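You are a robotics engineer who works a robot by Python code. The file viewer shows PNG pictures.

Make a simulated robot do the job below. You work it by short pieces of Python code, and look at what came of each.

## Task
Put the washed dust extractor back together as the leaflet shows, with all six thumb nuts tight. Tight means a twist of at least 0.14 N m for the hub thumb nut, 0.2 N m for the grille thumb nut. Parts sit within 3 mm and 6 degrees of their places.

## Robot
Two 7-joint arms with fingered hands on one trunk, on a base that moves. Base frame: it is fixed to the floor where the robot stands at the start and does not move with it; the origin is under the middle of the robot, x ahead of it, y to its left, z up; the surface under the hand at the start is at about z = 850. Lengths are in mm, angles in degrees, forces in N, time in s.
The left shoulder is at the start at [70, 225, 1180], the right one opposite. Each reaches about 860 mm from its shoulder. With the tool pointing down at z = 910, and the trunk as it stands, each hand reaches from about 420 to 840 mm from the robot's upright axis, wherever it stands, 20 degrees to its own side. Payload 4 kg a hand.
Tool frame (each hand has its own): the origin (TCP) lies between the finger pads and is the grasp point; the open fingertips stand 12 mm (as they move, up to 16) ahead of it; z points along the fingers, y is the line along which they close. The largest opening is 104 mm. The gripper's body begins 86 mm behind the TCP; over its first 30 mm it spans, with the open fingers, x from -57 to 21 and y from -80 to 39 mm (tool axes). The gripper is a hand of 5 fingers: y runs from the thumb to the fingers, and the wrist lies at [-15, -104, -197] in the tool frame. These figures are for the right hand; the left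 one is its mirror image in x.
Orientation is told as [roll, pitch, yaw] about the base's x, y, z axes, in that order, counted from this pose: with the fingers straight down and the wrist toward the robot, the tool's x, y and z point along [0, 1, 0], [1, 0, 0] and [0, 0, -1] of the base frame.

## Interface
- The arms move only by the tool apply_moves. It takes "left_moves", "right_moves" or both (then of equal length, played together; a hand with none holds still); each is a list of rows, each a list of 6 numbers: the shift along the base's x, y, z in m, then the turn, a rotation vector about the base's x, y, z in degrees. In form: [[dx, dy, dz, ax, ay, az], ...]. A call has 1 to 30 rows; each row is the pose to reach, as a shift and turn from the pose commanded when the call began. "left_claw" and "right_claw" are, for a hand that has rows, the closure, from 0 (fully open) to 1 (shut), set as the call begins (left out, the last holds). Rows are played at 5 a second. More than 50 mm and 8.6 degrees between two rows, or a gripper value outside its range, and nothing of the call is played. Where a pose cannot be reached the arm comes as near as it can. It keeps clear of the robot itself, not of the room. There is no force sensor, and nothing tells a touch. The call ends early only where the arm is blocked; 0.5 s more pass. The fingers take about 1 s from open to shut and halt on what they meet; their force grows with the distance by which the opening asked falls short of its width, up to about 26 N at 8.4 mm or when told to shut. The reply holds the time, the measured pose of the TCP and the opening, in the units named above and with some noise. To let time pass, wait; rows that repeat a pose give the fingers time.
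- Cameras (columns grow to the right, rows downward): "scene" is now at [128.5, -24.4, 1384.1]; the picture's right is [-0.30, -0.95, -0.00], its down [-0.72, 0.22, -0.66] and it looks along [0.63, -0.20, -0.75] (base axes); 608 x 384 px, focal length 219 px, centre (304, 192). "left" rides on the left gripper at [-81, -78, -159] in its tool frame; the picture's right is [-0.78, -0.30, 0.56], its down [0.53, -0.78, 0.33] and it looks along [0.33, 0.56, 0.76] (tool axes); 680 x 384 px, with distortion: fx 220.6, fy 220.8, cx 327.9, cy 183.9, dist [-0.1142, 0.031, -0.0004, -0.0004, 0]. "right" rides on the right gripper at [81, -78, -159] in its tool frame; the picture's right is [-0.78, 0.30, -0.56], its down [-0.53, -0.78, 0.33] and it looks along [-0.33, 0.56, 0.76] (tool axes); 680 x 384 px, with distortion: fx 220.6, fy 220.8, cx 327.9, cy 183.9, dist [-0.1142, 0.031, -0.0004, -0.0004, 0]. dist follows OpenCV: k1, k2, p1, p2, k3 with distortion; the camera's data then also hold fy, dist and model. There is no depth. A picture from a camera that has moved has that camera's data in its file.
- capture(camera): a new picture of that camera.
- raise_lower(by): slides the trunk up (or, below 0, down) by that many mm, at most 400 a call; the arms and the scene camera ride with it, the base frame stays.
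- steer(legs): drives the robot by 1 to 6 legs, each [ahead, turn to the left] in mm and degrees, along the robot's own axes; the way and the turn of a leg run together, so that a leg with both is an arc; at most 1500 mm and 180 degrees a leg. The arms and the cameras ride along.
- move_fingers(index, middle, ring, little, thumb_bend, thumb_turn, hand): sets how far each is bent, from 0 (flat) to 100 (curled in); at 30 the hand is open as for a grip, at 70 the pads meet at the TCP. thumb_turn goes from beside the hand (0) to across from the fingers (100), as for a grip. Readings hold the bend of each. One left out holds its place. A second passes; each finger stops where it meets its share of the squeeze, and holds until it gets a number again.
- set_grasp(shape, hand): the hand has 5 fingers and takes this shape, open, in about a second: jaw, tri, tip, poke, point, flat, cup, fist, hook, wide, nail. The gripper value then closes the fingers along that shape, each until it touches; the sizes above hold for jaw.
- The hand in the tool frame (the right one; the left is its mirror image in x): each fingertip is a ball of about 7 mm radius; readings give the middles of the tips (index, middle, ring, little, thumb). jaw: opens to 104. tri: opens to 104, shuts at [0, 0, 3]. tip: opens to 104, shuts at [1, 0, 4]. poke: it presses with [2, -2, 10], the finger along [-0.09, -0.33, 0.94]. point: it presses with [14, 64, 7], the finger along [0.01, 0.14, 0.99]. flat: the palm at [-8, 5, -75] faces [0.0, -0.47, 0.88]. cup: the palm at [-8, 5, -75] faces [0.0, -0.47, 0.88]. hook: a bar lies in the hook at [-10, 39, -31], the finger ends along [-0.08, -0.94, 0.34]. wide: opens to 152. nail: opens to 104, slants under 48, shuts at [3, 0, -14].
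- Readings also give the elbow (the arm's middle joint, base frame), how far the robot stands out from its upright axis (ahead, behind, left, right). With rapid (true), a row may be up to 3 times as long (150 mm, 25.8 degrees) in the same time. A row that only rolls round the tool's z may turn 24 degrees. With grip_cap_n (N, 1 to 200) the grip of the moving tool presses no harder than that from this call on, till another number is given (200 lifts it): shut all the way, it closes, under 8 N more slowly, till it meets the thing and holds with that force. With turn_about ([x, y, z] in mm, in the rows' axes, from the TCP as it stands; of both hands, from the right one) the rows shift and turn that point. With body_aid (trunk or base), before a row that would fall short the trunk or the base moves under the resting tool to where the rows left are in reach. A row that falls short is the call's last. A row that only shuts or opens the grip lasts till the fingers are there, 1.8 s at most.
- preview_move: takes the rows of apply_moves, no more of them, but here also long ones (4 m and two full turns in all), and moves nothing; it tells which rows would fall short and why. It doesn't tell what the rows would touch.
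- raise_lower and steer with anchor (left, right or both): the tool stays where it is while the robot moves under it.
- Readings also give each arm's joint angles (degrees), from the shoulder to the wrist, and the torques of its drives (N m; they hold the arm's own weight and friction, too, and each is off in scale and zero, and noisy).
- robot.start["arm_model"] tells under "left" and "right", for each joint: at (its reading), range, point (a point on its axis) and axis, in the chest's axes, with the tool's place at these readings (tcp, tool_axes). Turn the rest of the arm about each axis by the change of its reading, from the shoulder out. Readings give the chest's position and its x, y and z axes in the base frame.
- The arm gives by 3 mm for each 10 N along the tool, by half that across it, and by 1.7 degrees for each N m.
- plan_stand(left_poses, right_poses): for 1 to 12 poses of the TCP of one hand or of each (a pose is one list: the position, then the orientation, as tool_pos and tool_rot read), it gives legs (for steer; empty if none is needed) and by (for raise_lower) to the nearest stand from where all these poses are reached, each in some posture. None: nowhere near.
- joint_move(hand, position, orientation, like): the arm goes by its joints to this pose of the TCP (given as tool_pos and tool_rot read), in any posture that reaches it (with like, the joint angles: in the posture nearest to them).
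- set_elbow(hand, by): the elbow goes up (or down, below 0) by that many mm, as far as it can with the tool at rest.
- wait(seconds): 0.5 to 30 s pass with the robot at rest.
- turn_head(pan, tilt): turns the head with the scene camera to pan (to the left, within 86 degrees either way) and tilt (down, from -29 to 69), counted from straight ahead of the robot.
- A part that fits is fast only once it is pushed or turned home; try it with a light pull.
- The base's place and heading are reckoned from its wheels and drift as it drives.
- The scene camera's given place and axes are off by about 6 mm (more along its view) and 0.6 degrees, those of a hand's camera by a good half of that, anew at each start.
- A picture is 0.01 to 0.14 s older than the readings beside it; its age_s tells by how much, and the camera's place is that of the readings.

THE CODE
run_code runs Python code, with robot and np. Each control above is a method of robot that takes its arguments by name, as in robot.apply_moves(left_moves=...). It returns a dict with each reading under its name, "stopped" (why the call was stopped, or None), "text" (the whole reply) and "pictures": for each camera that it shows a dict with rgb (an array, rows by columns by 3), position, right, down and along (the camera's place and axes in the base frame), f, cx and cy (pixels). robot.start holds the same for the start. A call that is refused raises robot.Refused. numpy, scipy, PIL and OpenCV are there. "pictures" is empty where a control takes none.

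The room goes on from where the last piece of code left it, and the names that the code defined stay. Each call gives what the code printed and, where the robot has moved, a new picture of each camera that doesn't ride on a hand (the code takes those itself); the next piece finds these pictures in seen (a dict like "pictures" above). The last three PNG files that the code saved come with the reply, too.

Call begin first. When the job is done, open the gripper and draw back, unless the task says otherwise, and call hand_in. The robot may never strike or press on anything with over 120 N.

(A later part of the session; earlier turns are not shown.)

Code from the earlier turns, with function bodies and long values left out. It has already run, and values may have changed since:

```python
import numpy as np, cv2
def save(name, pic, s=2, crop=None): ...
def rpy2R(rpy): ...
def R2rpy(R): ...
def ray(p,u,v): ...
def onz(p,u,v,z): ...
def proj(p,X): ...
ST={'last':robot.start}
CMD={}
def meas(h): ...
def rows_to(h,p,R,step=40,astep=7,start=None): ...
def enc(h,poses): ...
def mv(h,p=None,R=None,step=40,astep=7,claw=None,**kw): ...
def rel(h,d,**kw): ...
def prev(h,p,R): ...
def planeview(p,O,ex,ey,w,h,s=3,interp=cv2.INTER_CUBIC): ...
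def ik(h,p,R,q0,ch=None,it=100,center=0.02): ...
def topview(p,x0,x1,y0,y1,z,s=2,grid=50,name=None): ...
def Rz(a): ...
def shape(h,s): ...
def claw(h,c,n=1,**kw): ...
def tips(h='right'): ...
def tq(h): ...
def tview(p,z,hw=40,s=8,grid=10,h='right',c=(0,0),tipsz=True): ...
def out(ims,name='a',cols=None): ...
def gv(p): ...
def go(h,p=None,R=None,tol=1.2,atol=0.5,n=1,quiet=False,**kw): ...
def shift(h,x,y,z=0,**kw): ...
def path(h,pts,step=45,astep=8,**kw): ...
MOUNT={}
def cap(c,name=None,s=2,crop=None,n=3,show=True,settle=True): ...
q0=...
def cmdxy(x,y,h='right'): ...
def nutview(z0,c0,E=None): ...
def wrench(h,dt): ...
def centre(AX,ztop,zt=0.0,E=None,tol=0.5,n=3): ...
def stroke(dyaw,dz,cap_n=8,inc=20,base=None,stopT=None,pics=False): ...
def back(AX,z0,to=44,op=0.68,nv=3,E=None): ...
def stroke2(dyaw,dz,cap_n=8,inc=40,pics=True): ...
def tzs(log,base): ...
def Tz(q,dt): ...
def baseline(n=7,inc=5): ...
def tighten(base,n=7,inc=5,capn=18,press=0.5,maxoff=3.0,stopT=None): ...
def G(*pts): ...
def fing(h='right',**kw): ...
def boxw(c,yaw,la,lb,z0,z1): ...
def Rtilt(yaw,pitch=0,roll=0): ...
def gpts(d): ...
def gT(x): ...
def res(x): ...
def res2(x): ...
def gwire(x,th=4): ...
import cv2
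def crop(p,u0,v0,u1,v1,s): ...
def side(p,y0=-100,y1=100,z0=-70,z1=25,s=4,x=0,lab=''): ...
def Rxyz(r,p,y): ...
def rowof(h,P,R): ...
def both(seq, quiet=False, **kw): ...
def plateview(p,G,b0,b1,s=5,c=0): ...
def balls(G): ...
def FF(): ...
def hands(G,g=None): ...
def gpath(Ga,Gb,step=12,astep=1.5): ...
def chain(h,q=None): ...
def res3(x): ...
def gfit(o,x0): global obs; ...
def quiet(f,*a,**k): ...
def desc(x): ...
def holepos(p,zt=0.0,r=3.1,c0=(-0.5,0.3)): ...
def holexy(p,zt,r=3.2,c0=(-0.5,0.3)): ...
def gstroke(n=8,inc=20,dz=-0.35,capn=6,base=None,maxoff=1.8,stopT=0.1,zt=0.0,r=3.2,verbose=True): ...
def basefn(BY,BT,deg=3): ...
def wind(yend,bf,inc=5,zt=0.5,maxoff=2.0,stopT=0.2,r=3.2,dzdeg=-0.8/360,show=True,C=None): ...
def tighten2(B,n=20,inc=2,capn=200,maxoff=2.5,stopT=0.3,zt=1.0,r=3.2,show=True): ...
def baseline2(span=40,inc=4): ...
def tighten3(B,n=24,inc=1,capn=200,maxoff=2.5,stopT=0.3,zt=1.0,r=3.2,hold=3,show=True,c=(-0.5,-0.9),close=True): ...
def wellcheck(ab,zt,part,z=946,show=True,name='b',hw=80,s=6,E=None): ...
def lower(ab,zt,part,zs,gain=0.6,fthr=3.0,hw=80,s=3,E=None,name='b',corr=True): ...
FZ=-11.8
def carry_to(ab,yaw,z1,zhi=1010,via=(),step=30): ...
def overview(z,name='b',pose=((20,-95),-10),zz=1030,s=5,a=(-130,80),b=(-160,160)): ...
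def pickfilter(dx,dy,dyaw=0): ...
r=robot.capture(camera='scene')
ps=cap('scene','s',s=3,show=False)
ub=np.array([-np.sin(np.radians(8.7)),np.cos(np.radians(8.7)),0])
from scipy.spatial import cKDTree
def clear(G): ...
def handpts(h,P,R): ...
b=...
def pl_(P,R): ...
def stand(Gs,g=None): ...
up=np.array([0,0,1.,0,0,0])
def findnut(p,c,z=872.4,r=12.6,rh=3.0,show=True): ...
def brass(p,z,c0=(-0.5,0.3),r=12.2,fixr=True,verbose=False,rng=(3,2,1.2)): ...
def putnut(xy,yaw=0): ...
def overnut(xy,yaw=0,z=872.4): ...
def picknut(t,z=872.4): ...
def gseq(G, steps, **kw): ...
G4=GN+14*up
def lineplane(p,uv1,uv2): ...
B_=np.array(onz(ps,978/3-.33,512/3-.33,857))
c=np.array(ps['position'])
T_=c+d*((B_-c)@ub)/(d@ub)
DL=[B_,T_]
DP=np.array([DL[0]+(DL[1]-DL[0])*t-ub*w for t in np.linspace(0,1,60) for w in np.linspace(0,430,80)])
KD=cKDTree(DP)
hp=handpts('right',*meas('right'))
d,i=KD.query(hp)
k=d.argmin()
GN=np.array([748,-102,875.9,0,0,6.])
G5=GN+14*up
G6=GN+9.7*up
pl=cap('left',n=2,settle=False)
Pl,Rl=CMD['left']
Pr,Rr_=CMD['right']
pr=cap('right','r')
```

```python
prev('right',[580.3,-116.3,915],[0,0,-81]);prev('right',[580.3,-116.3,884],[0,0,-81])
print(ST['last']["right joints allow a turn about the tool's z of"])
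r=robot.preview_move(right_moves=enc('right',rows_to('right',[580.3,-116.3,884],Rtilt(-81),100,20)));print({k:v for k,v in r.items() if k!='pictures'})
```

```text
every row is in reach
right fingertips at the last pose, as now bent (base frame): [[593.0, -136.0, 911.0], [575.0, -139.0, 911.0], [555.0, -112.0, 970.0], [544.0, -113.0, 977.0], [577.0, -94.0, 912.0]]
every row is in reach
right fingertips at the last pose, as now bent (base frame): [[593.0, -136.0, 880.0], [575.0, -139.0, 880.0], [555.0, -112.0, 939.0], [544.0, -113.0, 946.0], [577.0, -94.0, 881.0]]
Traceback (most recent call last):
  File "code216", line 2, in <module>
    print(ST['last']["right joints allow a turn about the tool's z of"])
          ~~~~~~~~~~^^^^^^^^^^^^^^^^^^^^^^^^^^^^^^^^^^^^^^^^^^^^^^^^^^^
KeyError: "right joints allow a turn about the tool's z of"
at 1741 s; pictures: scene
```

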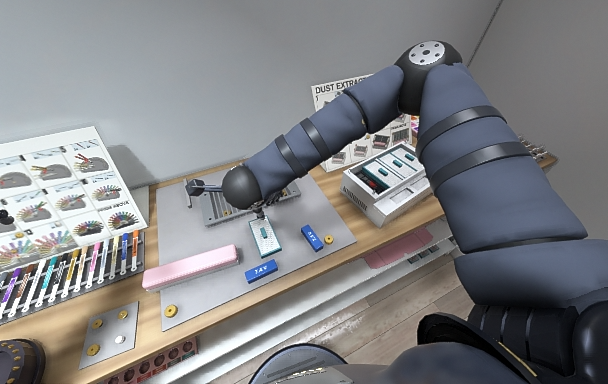

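```python
mv('right',[580.3,-116.3,945],Rtilt(-81),astep=6)
go('right',[580.3,-116.3,905],Rtilt(-81),step=15)
p=cap('right');out([tview(p,874.5,hw=75,s=7)],'a');tips()
```

```text
right t 1743.3 pos [ 579.2 -115.3  945.3] rot [  0.1   0.  -81.1] err [-1.1  1.   0.3] aerr [ 0.  -0.1 -0.1] open 26.9 q [  98.   -1. -111.   89.   91. -105.  168.]
right t 1745.4 pos [ 580.3 -116.4  904.5] rot [  0.2  -0.1 -80.8] err [ 0.  -0.1 -0.5] aerr [-0.1 -0.2  0.2] open 26.9 q [  95.   -1. -113.   88.   88. -103.  168.]
tri open 26.9 bend [58.0, 59.0, 95.0, 96.0, 60.0, 100.0] tips [[8.6, 21.9, 3.5], [-8.9, 22.2, 3.9], [-26.2, -7.4, -54.9], [-35.8, -7.7, -62.1], [-0.4, -22.4, 2.6]]
at 1746 s; pictures: scene, a.png
```

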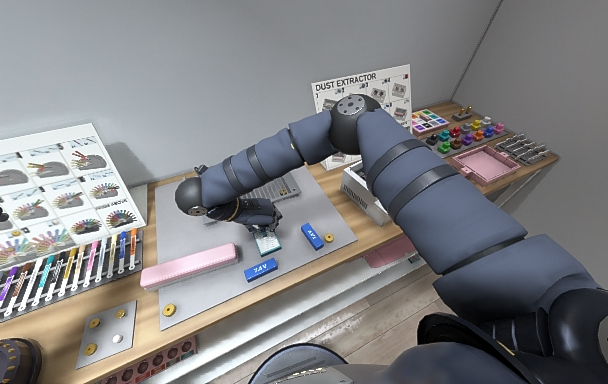

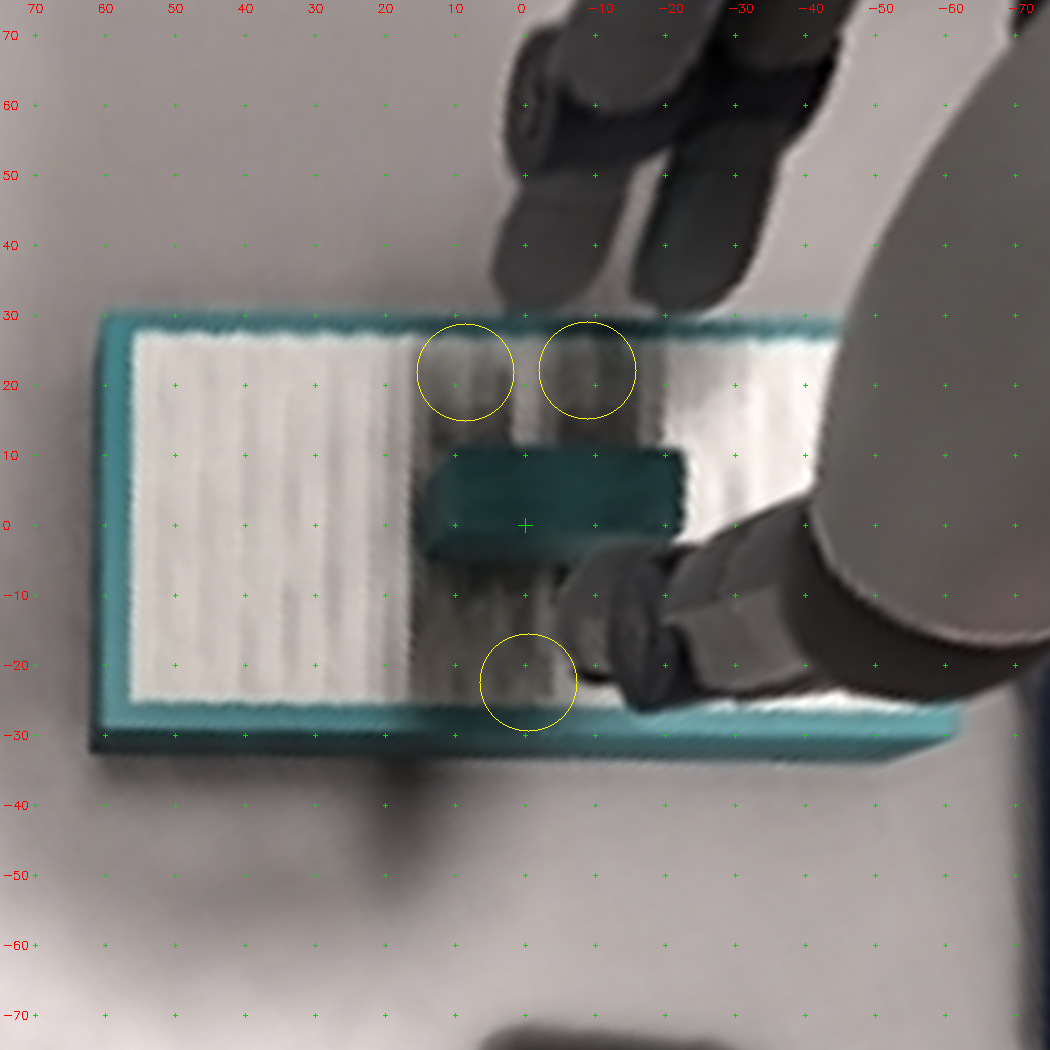

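```python
pickfilter(-1.2,0.5)
```

```text
right t 1747.0 pos [ 580.7 -116.2  889.2] rot [  0.1  -0.1 -80.8] err [ 1.5  0.8 -0.6] aerr [-0.1 -0.1  0.2] open 26.9 q [  93.   -2. -114.   87.   87. -102.  169.]
contact at [ 579.1 -115.7  885.9] F [0.3 0.7 2.4] e [-1.6  0.5  0.2]
tri open 5.5 bend [67.0, 67.0, 100.0, 100.0, 68.0, 100.0] tips [[7.6, 11.4, 4.4], [-8.9, 9.4, 4.0], [-24.6, -6.4, -64.3], [-36.4, -7.1, -69.0], [-0.1, -11.8, 2.5]]
right t 1754.3 pos [ 580.  -118.2  906.8] rot [  0.2  -0.1 -80.8] err [ 0.8 -1.2 -0.2] aerr [-0.1 -0.2  0.2] open 5.5 q [  93.   -0. -111.   88.   86. -105.  168.]
tri open 5.5 bend [67.0, 67.0, 100.0, 100.0, 68.0, 100.0] tips [[7.6, 11.4, 4.4], [-8.9, 9.4, 4.0], [-24.6, -5.2, -65.8], [-36.5, -5.2, -71.4], [-0.1, -11.8, 2.5]]
at 1755 s; pictures: scene, b.png
```

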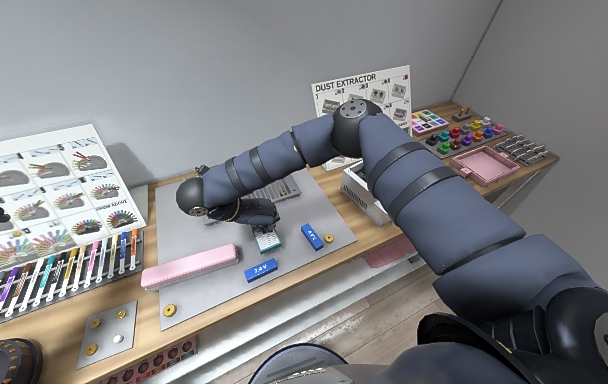

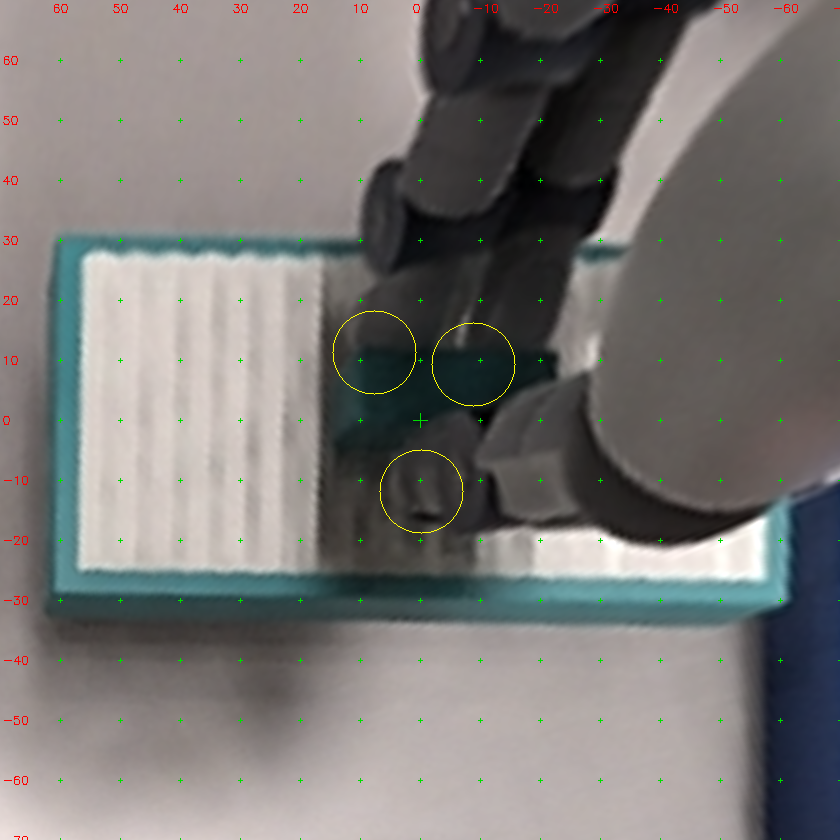

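```python
mv('right',[580,-130,950],Rtilt(-74),step=12)
AB=(0,97.0);part=(-0.3,0.4)
carry_to(AB,-71.6,979,via=[((600,-300,1010),-72)],step=25)
d,p=wellcheck(AB,FZ,part)
```

```text
right t 1756.0 pos [ 581.3 -128.3  949.1] rot [  0.1   0.1 -73.9] err [ 1.3  1.7 -0.9] aerr [ 0.1 -0.1  0.1] open 5.5 q [  98.    3. -109.   95.   86. -107.  163.]
right t 1760.2 pos [ 635.8 -467.5  978.5] rot [ -0.3   0.1 -71.6] err [ 0.7 -0.4 -0.5] aerr [0.  0.3 0. ] open 5.5 q [ 113.   53. -124.  108.   68.  -92.  125.]
fit [ 664.3 -560.    17.6    1.3] target in tool [ -0.9   0.3 -32.9] d [-0.6 -0.1] tcp z 978.9 yaw rel -89.21
at 1761 s; pictures: scene, b.png
```

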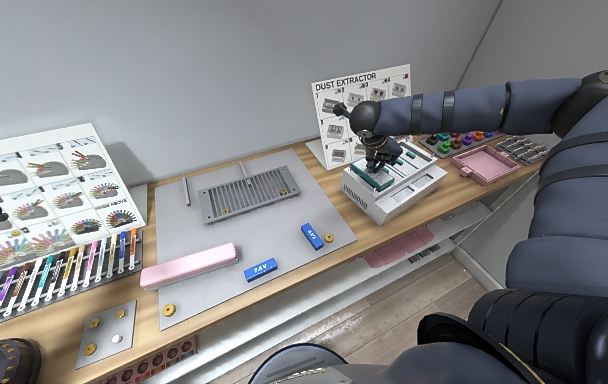

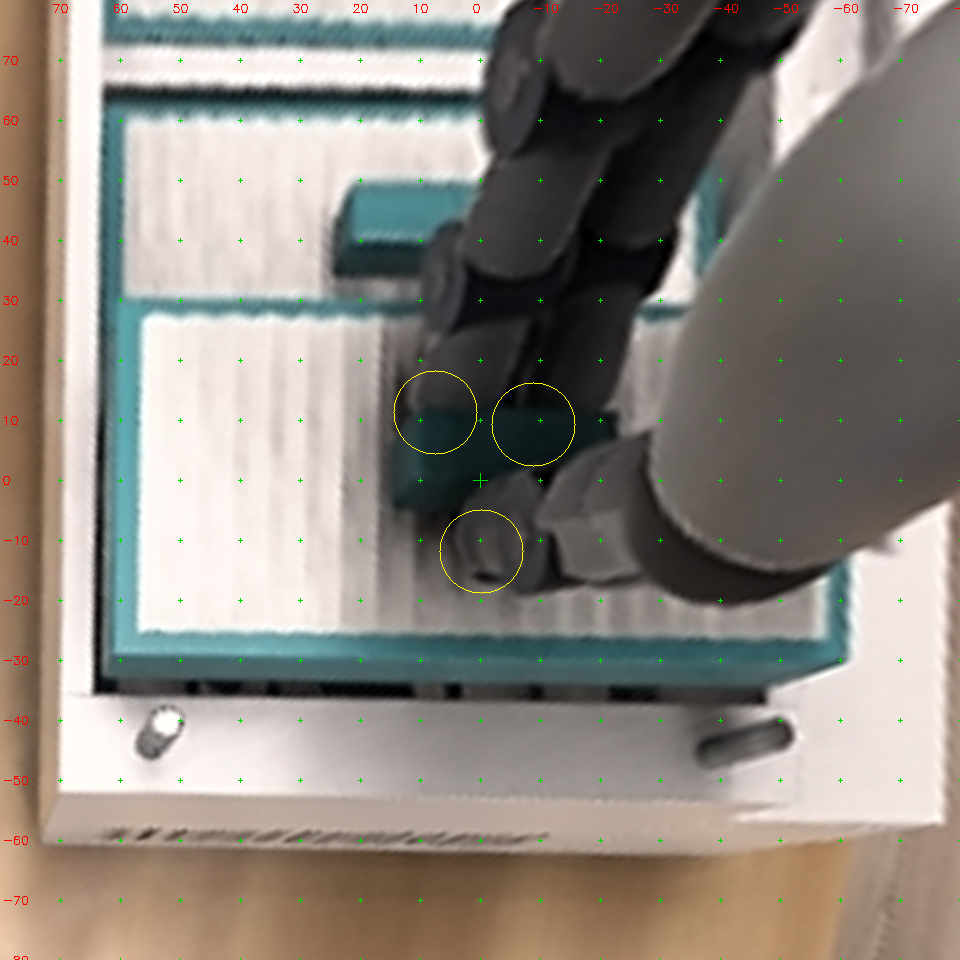

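```python
shift('right',0.6*d[0],0.6*d[1],0,quiet=True)
p=lower(AB,FZ,part,[-4,-3,-3,-4,-5,-4,-4,-3])
```

```text
F [-0.9  0.   1.3] cmd 975.0 op 5.5 fit [ 665.  -560.    17.6    1.9] target in tool [ -0.3   0.9 -29.1] d [0.  0.5] tcp z 975.1 yaw rel -89.21
F [-0.   0.   0.8] cmd 972.0 op 5.5 fit [ 664.2 -559.7   17.6    1.7] target in tool [ -0.4  -0.1 -25.4] d [-0.1 -0.5] tcp z 971.4 yaw rel -89.19
F [-0.7  0.1  1.2] cmd 969.0 op 5.5 fit [ 664.3 -560.    17.6    0.8] target in tool [ -0.5  -0.2 -21.5] d [-0.2 -0.6] tcp z 967.5 yaw rel -89.18
F [-0.7  0.   1. ] cmd 965.0 op 5.5 fit [ 664.4 -560.    17.6    1.8] target in tool [ -0.    0.6 -18.7] d [0.3 0.2] tcp z 964.7 yaw rel -89.2
F [-0.6 -0.   1.1] cmd 960.0 op 5.5 fit [ 664.1 -560.8   17.6    1.9] target in tool [ -0.3   0.7 -14.6] d [0.  0.3] tcp z 960.6 yaw rel -89.19
F [-0.5 -0.1  1.2] cmd 956.0 op 5.5 fit [ 663.9 -559.9   17.6    1.4] target in tool [ 0.2  1.1 -9.8] d [0.5 0.7] tcp z 955.8 yaw rel -89.2
F [ 0.1 -0.1  0.6] cmd 952.0 op 5.5 fit [ 664.7 -560.3   17.6    1.8] target in tool [-0.   0.  -6.1] d [ 0.3 -0.4] tcp z 952.1 yaw rel -89.19
F [-0.4  0.1  0.9] cmd 949.0 op 5.5 fit [ 664.7 -560.3   17.7    1.1] target in tool [-0.1 -0.1 -1.8] d [ 0.2 -0.5] tcp z 947.8 yaw rel -89.21
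at 1770 s; pictures: scene, b.png
```

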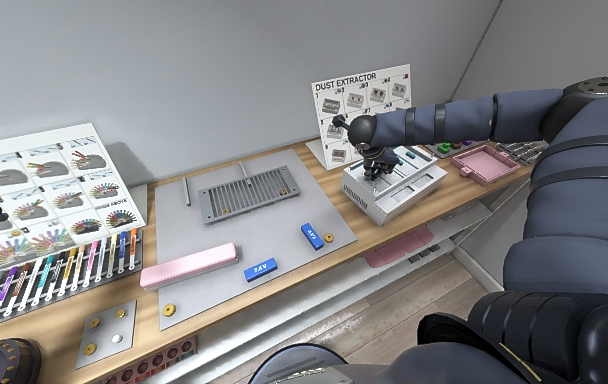

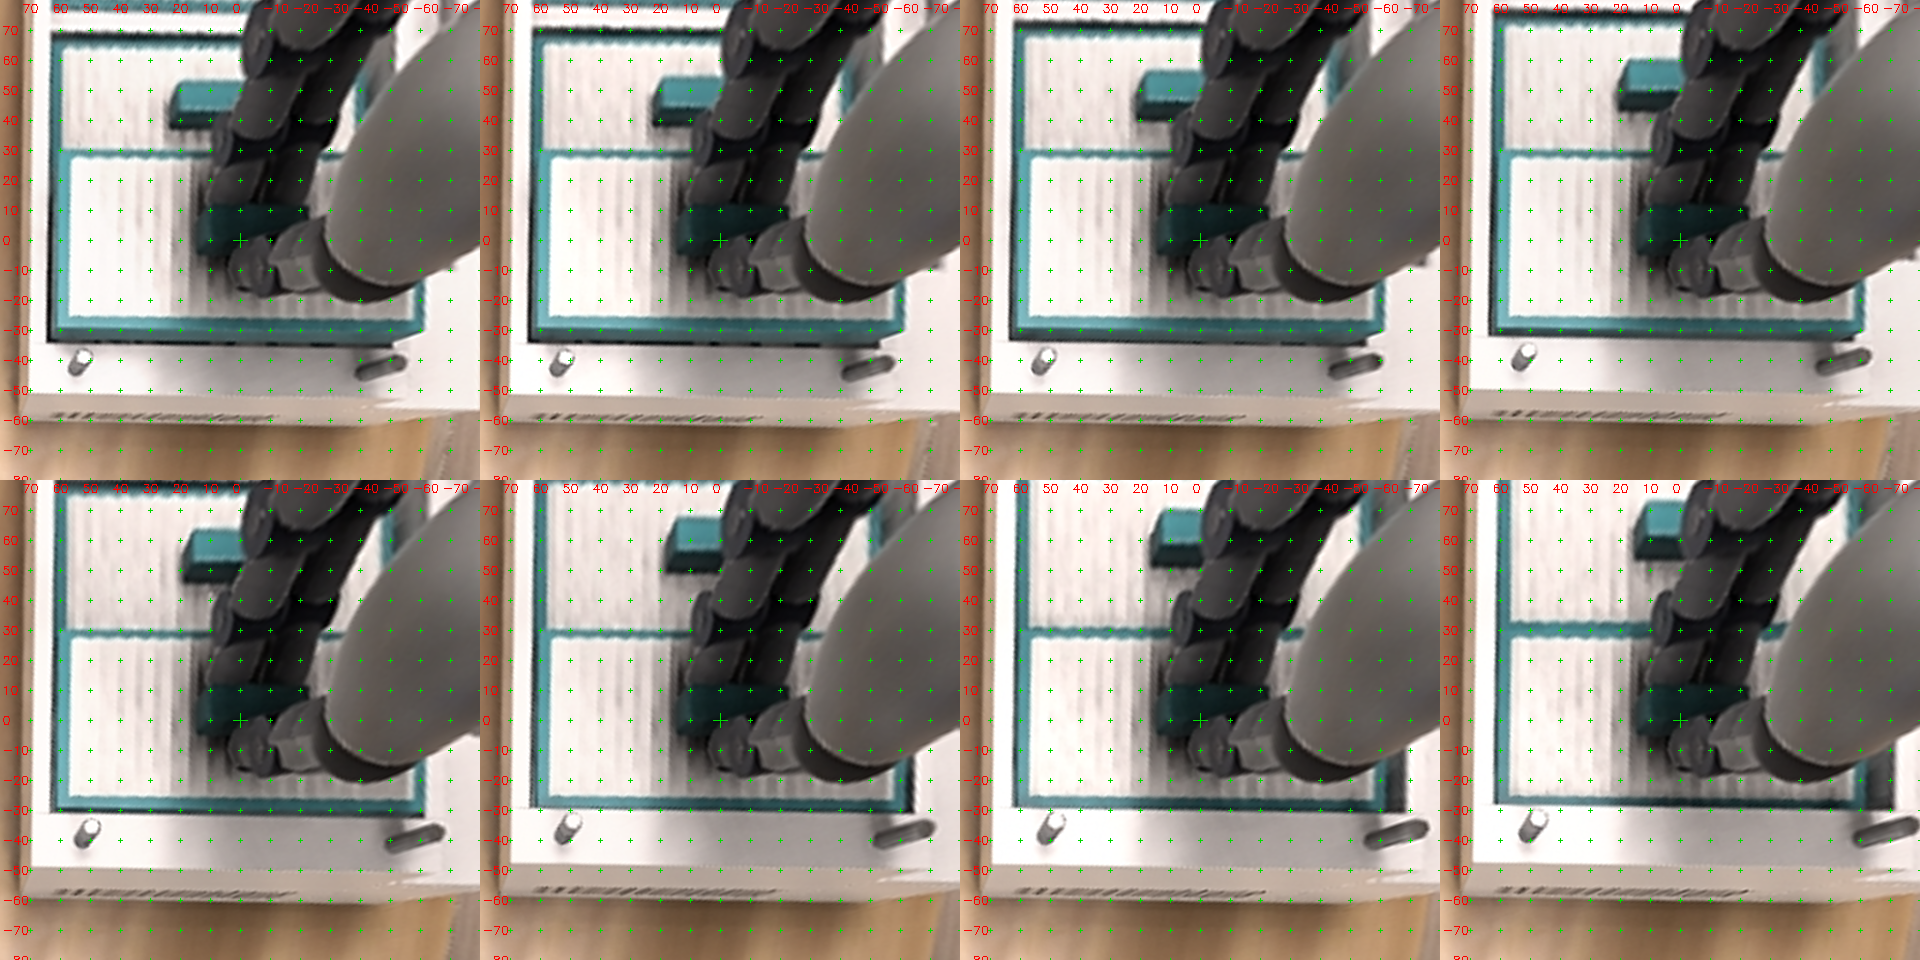

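```python
rel('right',[0,0,-1.8],step=1)
claw('right',0.8,4);rel('right',[0,0,8],step=3,quiet=True);rel('right',[0,0,55],step=15,quiet=True)
p=overview(933.3)
p2=overview(921.9,name='c',pose=((-60,-110),-10),zz=1020,a=(-135,-50),b=(-130,130),s=7)
```

```text
right t 1770.9 pos [ 634.8 -467.6  946.1] rot [ -0.3   0.1 -71.6] err [-0.4 -0.6 -1.1] aerr [0.  0.3 0. ] open 5.5 q [ 109.   53. -125.  107.   65.  -89.  127.]
right t 1777.3 pos [ 711.7 -644.3 1030.2] rot [ -0.1   0.1 -10.1] err [-0.4 -0.2  0.2] aerr [-0.1  0.1 -0.1] open 18.1 q [ 113.   72. -117.   76.   88.  -51.   16.]
fit [664.55, -558.02, 17.52, 1.64] n 465 inl 389 med 0.13
right t 1778.9 pos [ 640.8 -683.  1019.8] rot [  0.2  -0.1 -10.1] err [ 0.4 -0.5 -0.2] aerr [ 0.2 -0.1 -0.1] open 18.1 q [ 114.   85. -114.   85.   85.  -54.   11.]
fit [664.36, -558.18, 17.48, 1.53] n 570 inl 497 med 0.23
at 1779 s; pictures: scene, b.png, c.png
```

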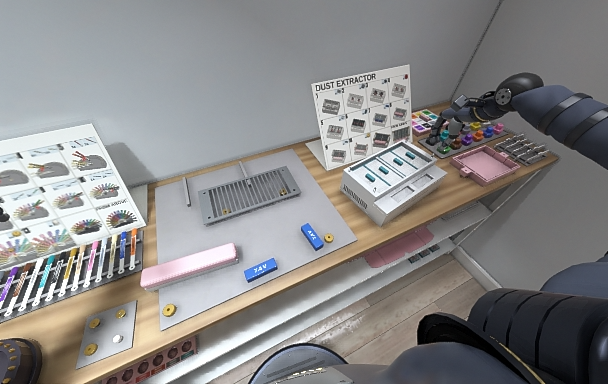

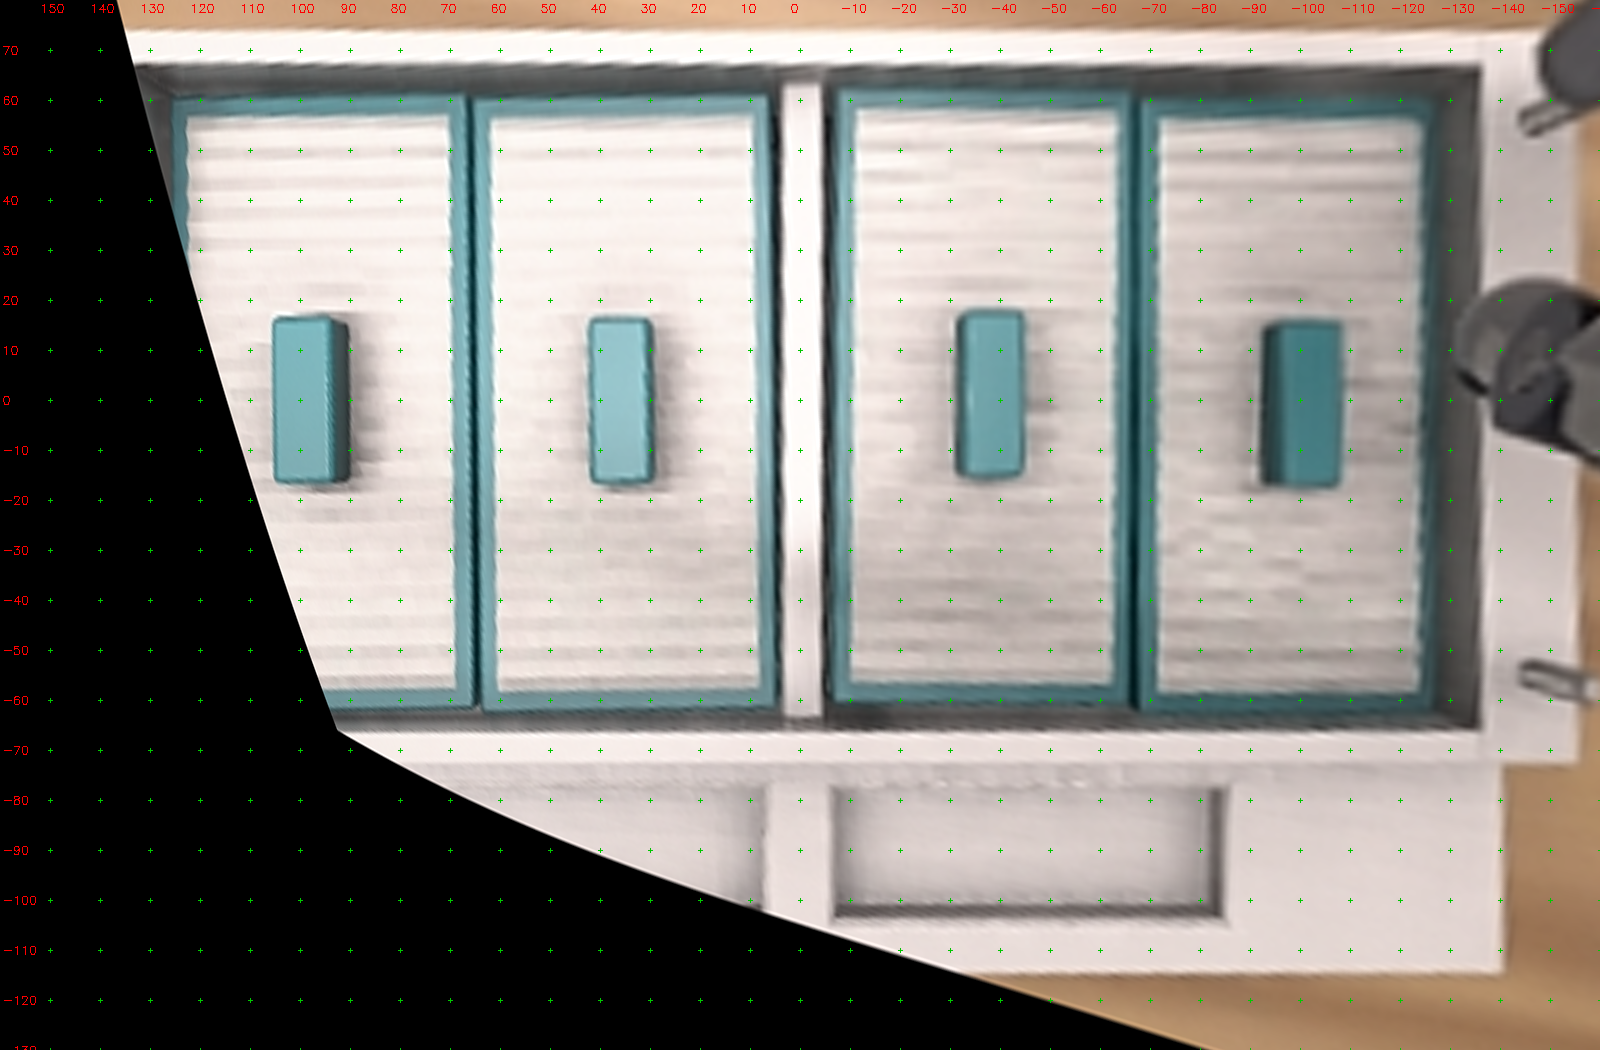

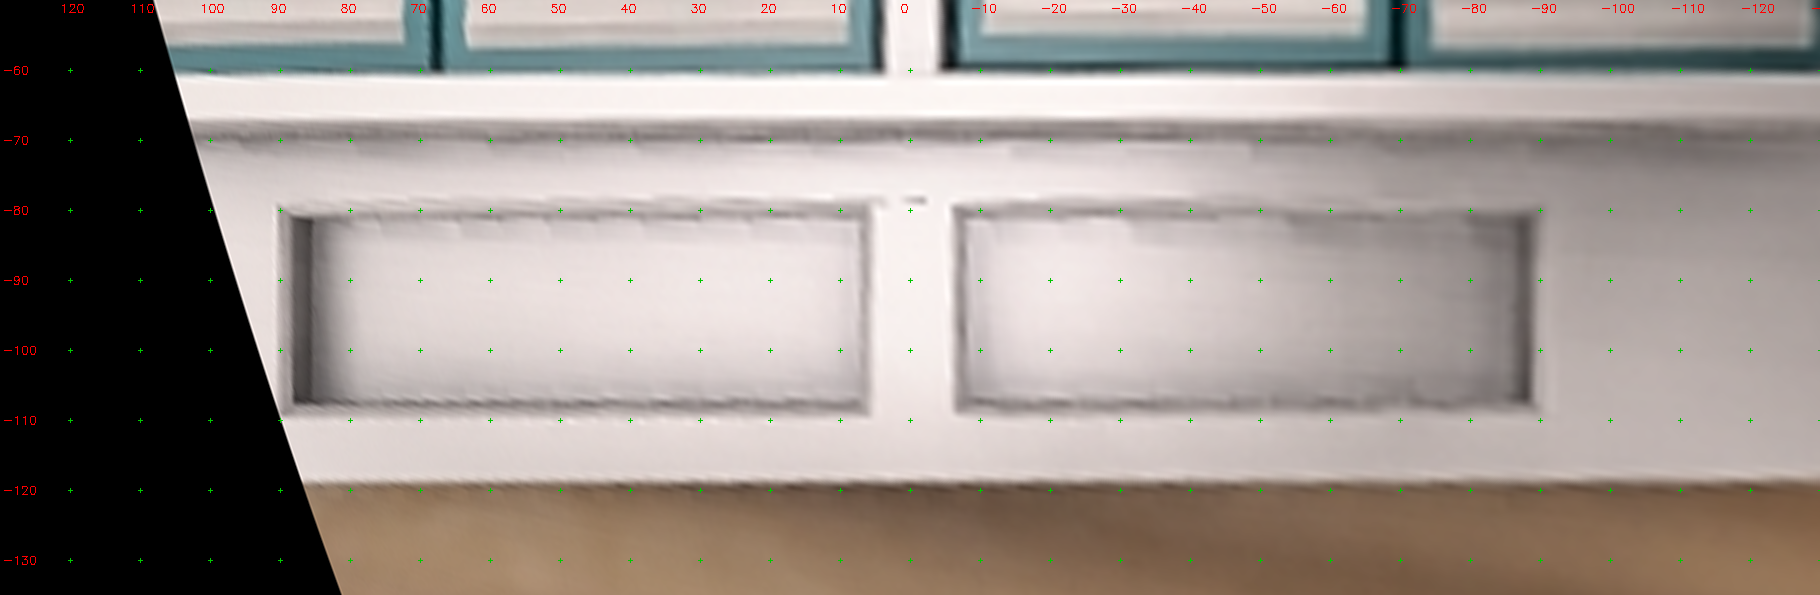

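```python
from matplotlib.path import Path as MPath
def camat(P,R,p0):
    t,Rm=MOUNT['right'];q=dict(p0);q['position']=P+R@t;Rc=R@Rm;q['right'],q['down'],q['along']=Rc.T;return q
DB=np.array([790,-387,857.]);DT=np.array([922,-367,1112.]);dup=(DT-DB)/np.linalg.norm(DT-DB);dn=np.cross(dup,ub);dn*=-np.sign(dn[0])
print(dup,dn,np.linalg.norm(DT-DB))
def panel(r,c): return DB-ub*(8+104*(c+0.5))+dup*(8+84*(2-r+0.5))
print([np.round(np.array(proj(pr,panel(r,c)[None]))*2) for r,c in ((0,0),(1,2),(1,3))])
HM=MPath(np.array([[296,305],[285,280],[300,240],[315,175],[330,150],[385,135],[470,165],[560,215],[680,240],[680,384],[450,384],[430,320],[350,300]]))
def viewsearch(X,n=40000,seed=0):
    rng=np.random.default_rng(seed);best=[]
    C4=np.array([X+ub*a+dup*b for a in (-50,50) for b in (-40,40)])
    t,Rm=MOUNT['right']
    for i in range(n):
        R=Rtilt(rng.uniform(-100,60),rng.uniform(-60,30),rng.uniform(-60,60))
        c=X+dn*rng.uniform(70,170)+ub*rng.uniform(-70,70)+dup*rng.uniform(-40,90)
        P=c-R@t
        Rc=R@Rm;v=(C4-c)@Rc
        if (v[:,2]<20).any(): continue
        uv=v[:,:2]/v[:,2:]
        if np.abs(uv[:,0]).max()>1.5 or np.abs(uv[:,1]).max()>0.88: continue
        px=uv*220*0.93+[328,184]
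        if HM.contains_points(np.r_[px,px.mean(0)[None]]).any(): continue
        hp=handpts('right',P,R)
        if ((hp-DB)@dn).min()<35 or hp[:,2].min()<985: continue
        best.append((np.linalg.norm(c-X),P,R))
    best.sort(key=lambda b:b[0]);return best
b=viewsearch((panel(1,2)+panel(1,3))/2)
q0=ST['last']['right_joint angles']
for d_,P,R in b[:12]: 
    q,e,ea=ik('right',P,R,q0);print(round(d_),np.round(P),np.round(R2rpy(R)),np.round(q),round(e,1),round(ea,1))
```

```text
Traceback (most recent call last):
  File "code222", line 1, in <module>
    from matplotlib.path import Path as MPath
ModuleNotFoundError: No module named 'matplotlib'
at 1779 s; pictures: none, as the robot has not moved
```

```python
DB=np.array([790,-387,857.]);DT=np.array([922,-367,1112.]);dup=(DT-DB)/np.linalg.norm(DT-DB);dn=np.cross(dup,ub);dn*=-np.sign(dn[0])
print(dup,dn,np.linalg.norm(DT-DB))
def panel(r,c): return DB-ub*(8+104*(c+0.5))+dup*(8+84*(2-r+0.5))
print([np.round(np.array(proj(pr,panel(r,c)[None]))*2) for r,c in ((0,0),(1,2),(1,3))])
HM=np.array([[296,305],[285,280],[300,240],[315,175],[330,150],[385,135],[470,165],[560,215],[680,240],[680,384],[450,384],[430,320],[350,300]],np.float32)
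def viewsearch(X,n=60000,seed=0):
    rng=np.random.default_rng(seed);best=[]
    C4=np.array([X+ub*a+dup*b for a in (-50,50) for b in (-40,40)])
    t,Rm=MOUNT['right']
    for i in range(n):
        R=Rtilt(rng.uniform(-100,60),rng.uniform(-70,30),rng.uniform(-60,60))
        c=X+dn*rng.uniform(70,190)+ub*rng.uniform(-90,90)+dup*rng.uniform(-40,110)
        P=c-R@t
        Rc=R@Rm;v=(C4-c)@Rc
        if (v[:,2]<20).any(): continue
        uv=v[:,:2]/v[:,2:]
        if np.abs(uv[:,0]).max()>1.5 or np.abs(uv[:,1]).max()>0.88: continue
        px=uv*220*0.93+[328,184]
        if any(cv2.pointPolygonTest(HM,(float(a),float(b)),False)>=0 for a,b in np.r_[px,px.mean(0)[None]]): continue
        hp=handpts('right',P,R)
        if ((hp-DB)@dn).min()<35 or hp[:,2].min()<985: continue
        best.append((np.linalg.norm(c-X),P,R))
    best.sort(key=lambda b:b[0]);return best
VB=viewsearch((panel(1,2)+panel(1,3))/2)
q0=ST['last']['right_joint angles']
for d_,P,R in VB[:14]: 
    q,e,ea=ik('right',P,R,q0);print(round(d_),np.round(P),np.round(R2rpy(R)),np.round(q),round(e,1),round(ea,1))
```

```text
[0.5 0.1 0.9] [-0.9 -0.1  0.5] 287.8350221915325
[array([[965., 166.]]), array([[978., 283.]]), array([[1002.,  298.]])]
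171 [ 887. -759. 1059.] [-50. -60.  27.] [ 67.  37.  -9.   7. -22.  36.  22.] 0.8 0.1
188 [ 894. -756. 1072.] [-38. -66.  35.] [ 75.  50. -92.  19.  49.  47.  36.] 49.4 1.8
193 [ 877. -746. 1082.] [-57. -57.  39.] [ 64.  49. -54.  26.  25.  33.  17.] 0.0 0.0
199 [ 873. -772. 1070.] [-54. -44.  34.] [ 72.  51. -73.  23.  23.  27.  24.] 0.0 0.0
199 [ 888. -739. 1082.] [-43. -55.  28.] [ 71.  50. -71.  25.  31.  28.  27.] 0.0 0.0
200 [ 818. -784. 1018.] [-20.   3. -24.] [  92.   42. -106.   19.   85.  -53.    1.] 50.5 0.9
203 [ 878. -784. 1057.] [ -4. -50. -15.] [ 77.  49. -81.  22.  25.  11.  59.] 0.0 0.0
208 [ 838. -785. 1048.] [-40. -47.  10.] [ 49.  55. -33.  49. -42.  -3.  75.] 0.0 0.0
212 [ 839. -792. 1047.] [  9. -43. -44.] [ 66.  58. -62.  49.   4. -27.  81.] 0.0 0.0
213 [ 821. -800. 1007.] [ -4.  -4. -27.] [ 88.  47. -97.  19.  96. -45.  -2.] 51.4 1.3
214 [ 840. -806. 1040.] [ -1. -25. -36.] [ 82.  47. -68.  22.  54. -31.  21.] 0.0 0.0
215 [ 832. -787. 1042.] [-14. -24. -26.] [ 79.  52. -69.  38.  43. -36.  24.] 0.0 0.0
218 [ 877. -777. 1051.] [ 16. -38. -38.] [ 75.  49. -66.  27.  72. -11.  15.] 0.0 0.0
222 [ 807. -796. 1046.] [-12. -22. -34.] [ 79.  55. -69.  44.  37. -45.  34.] 0.0 0.0
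at 1779 s; pictures: none, as the robot has not moved
```

```python
Pv=np.array([830,-785,1046.]);Rv=rpy2R([-14,-24,-26])
path('right',[([720,-740,1050],[0,-8,-18]),(Pv,Rv)],step=30,astep=6)
rng=np.random.default_rng(1);V=[]
O=panel(1,2)+ub*75+dup*65
for i in range(8):
    mv('right',Pv+rng.uniform(-3,3,3),Rz(rng.uniform(-1,1))@Rv,quiet=True)
    p=cap('right',n=2);V.append(planeview(p,O,-ub,-dup,260,220,6).astype(np.float32))
ref=cv2.cvtColor(V[0],cv2.COLOR_RGB2GRAY);acc=V[0].copy()
mask=np.zeros(ref.shape,np.uint8);mask[100:700,100:1100]=1
for v in V[1:]:
    W=np.eye(2,3,dtype=np.float32)
    _,W=cv2.findTransformECC(ref,cv2.cvtColor(v,cv2.COLOR_RGB2GRAY),W,cv2.MOTION_AFFINE,(3,60,1e-5),mask,9)
    acc+=cv2.warpAffine(v,W,ref.shape[::-1],flags=cv2.INTER_CUBIC+cv2.WARP_INVERSE_MAP)
acc/=len(V);sh=acc+1.0*(acc-cv2.GaussianBlur(acc,(0,0),5))
out(np.clip(sh,0,255).astype(np.uint8),'a');save('r.png',p,2)
```

```text
right t 1781.5 pos [ 828.7 -785.7 1044.7] rot [-14.1 -24.1 -26.2] err [-1.3 -0.7 -1.3] aerr [-0.1 -0.  -0.2] open 18.1 q [ 102.   52. -125.   40.   66.  -28.   41.]
at 1790 s; pictures: scene, a.png, r.png
```

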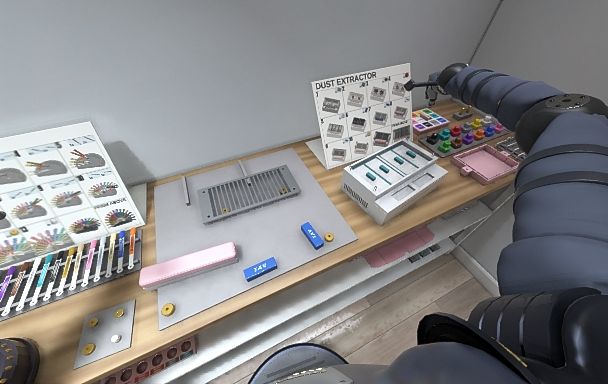

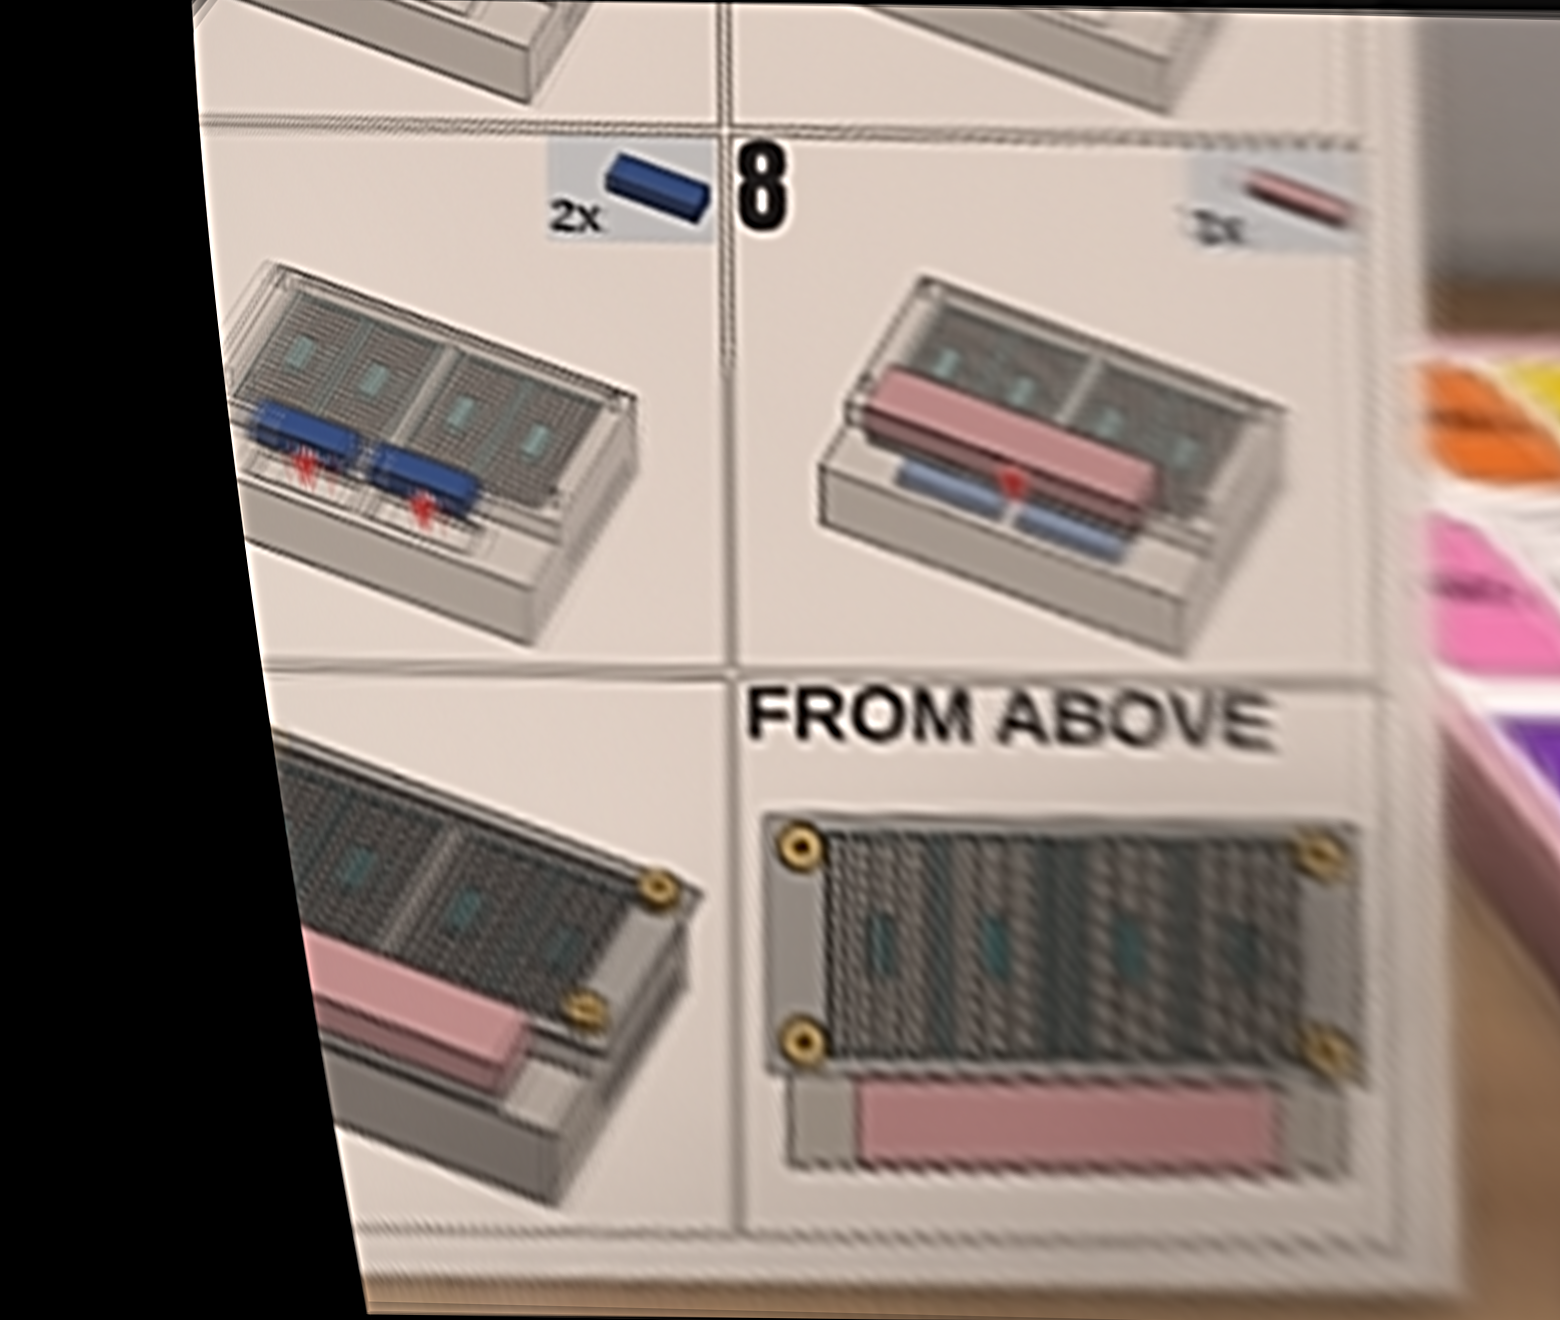

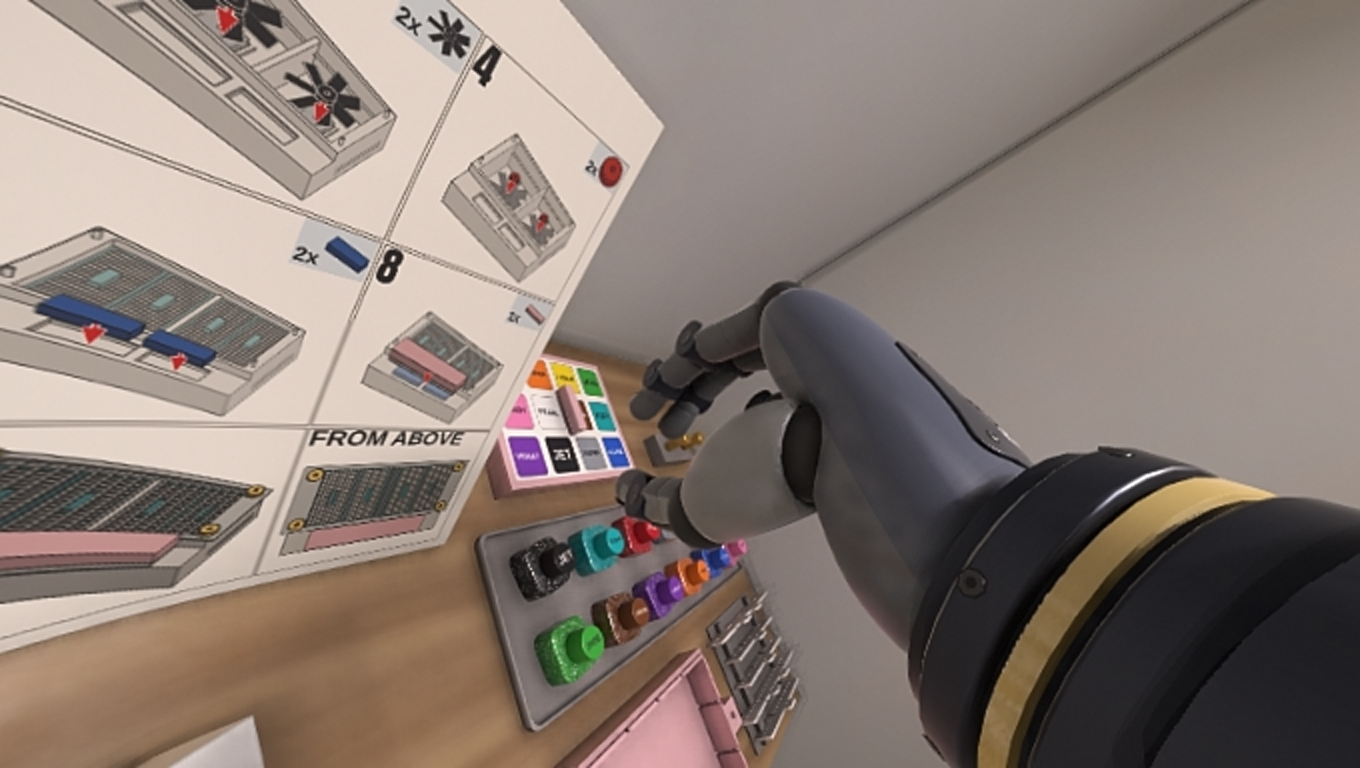

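```python
path('right',[([700,-700,1050],[0,-5,-12]),([600,-420,1030],[0,0,5]),([545,-275,960],[0,0,14])],step=35,astep=6)
claw('right',0.08,4);tips()
pa=cap('right')
go('right',[531,-247,915],Rtilt(14),step=15)
pb=cap('right','r')
out([topview(pa,460,600,-310,-190,878,s=6,grid=10),topview(pb,460,600,-310,-190,878,s=6,grid=10)],'a')
```

```text
right t 1794.5 pos [ 546.6 -277.2  959.9] rot [-0.4 -0.1 13.9] err [ 1.6 -2.2 -0.1] aerr [-0.4 -0.2 -0.1] open 18.1 q [ 108.   59. -120.  138.   48.  -61.   78.]
tri open 96.9 bend [34.0, 33.0, 95.0, 96.0, 33.0, 98.0] tips [[7.8, 53.0, 4.3], [-9.4, 55.0, 3.6], [-25.3, -8.3, -55.6], [-36.5, -8.3, -62.4], [0.0, -56.6, 3.5]]
right t 1798.6 pos [ 531.2 -247.5  913.8] rot [-0.4 -0.1 13.9] err [ 0.2 -0.5 -1.2] aerr [-0.4 -0.2 -0.1] open 96.9 q [  99.   52. -120.  138.   36.  -65.   89.]
at 1799 s; pictures: scene, r.png, a.png
```

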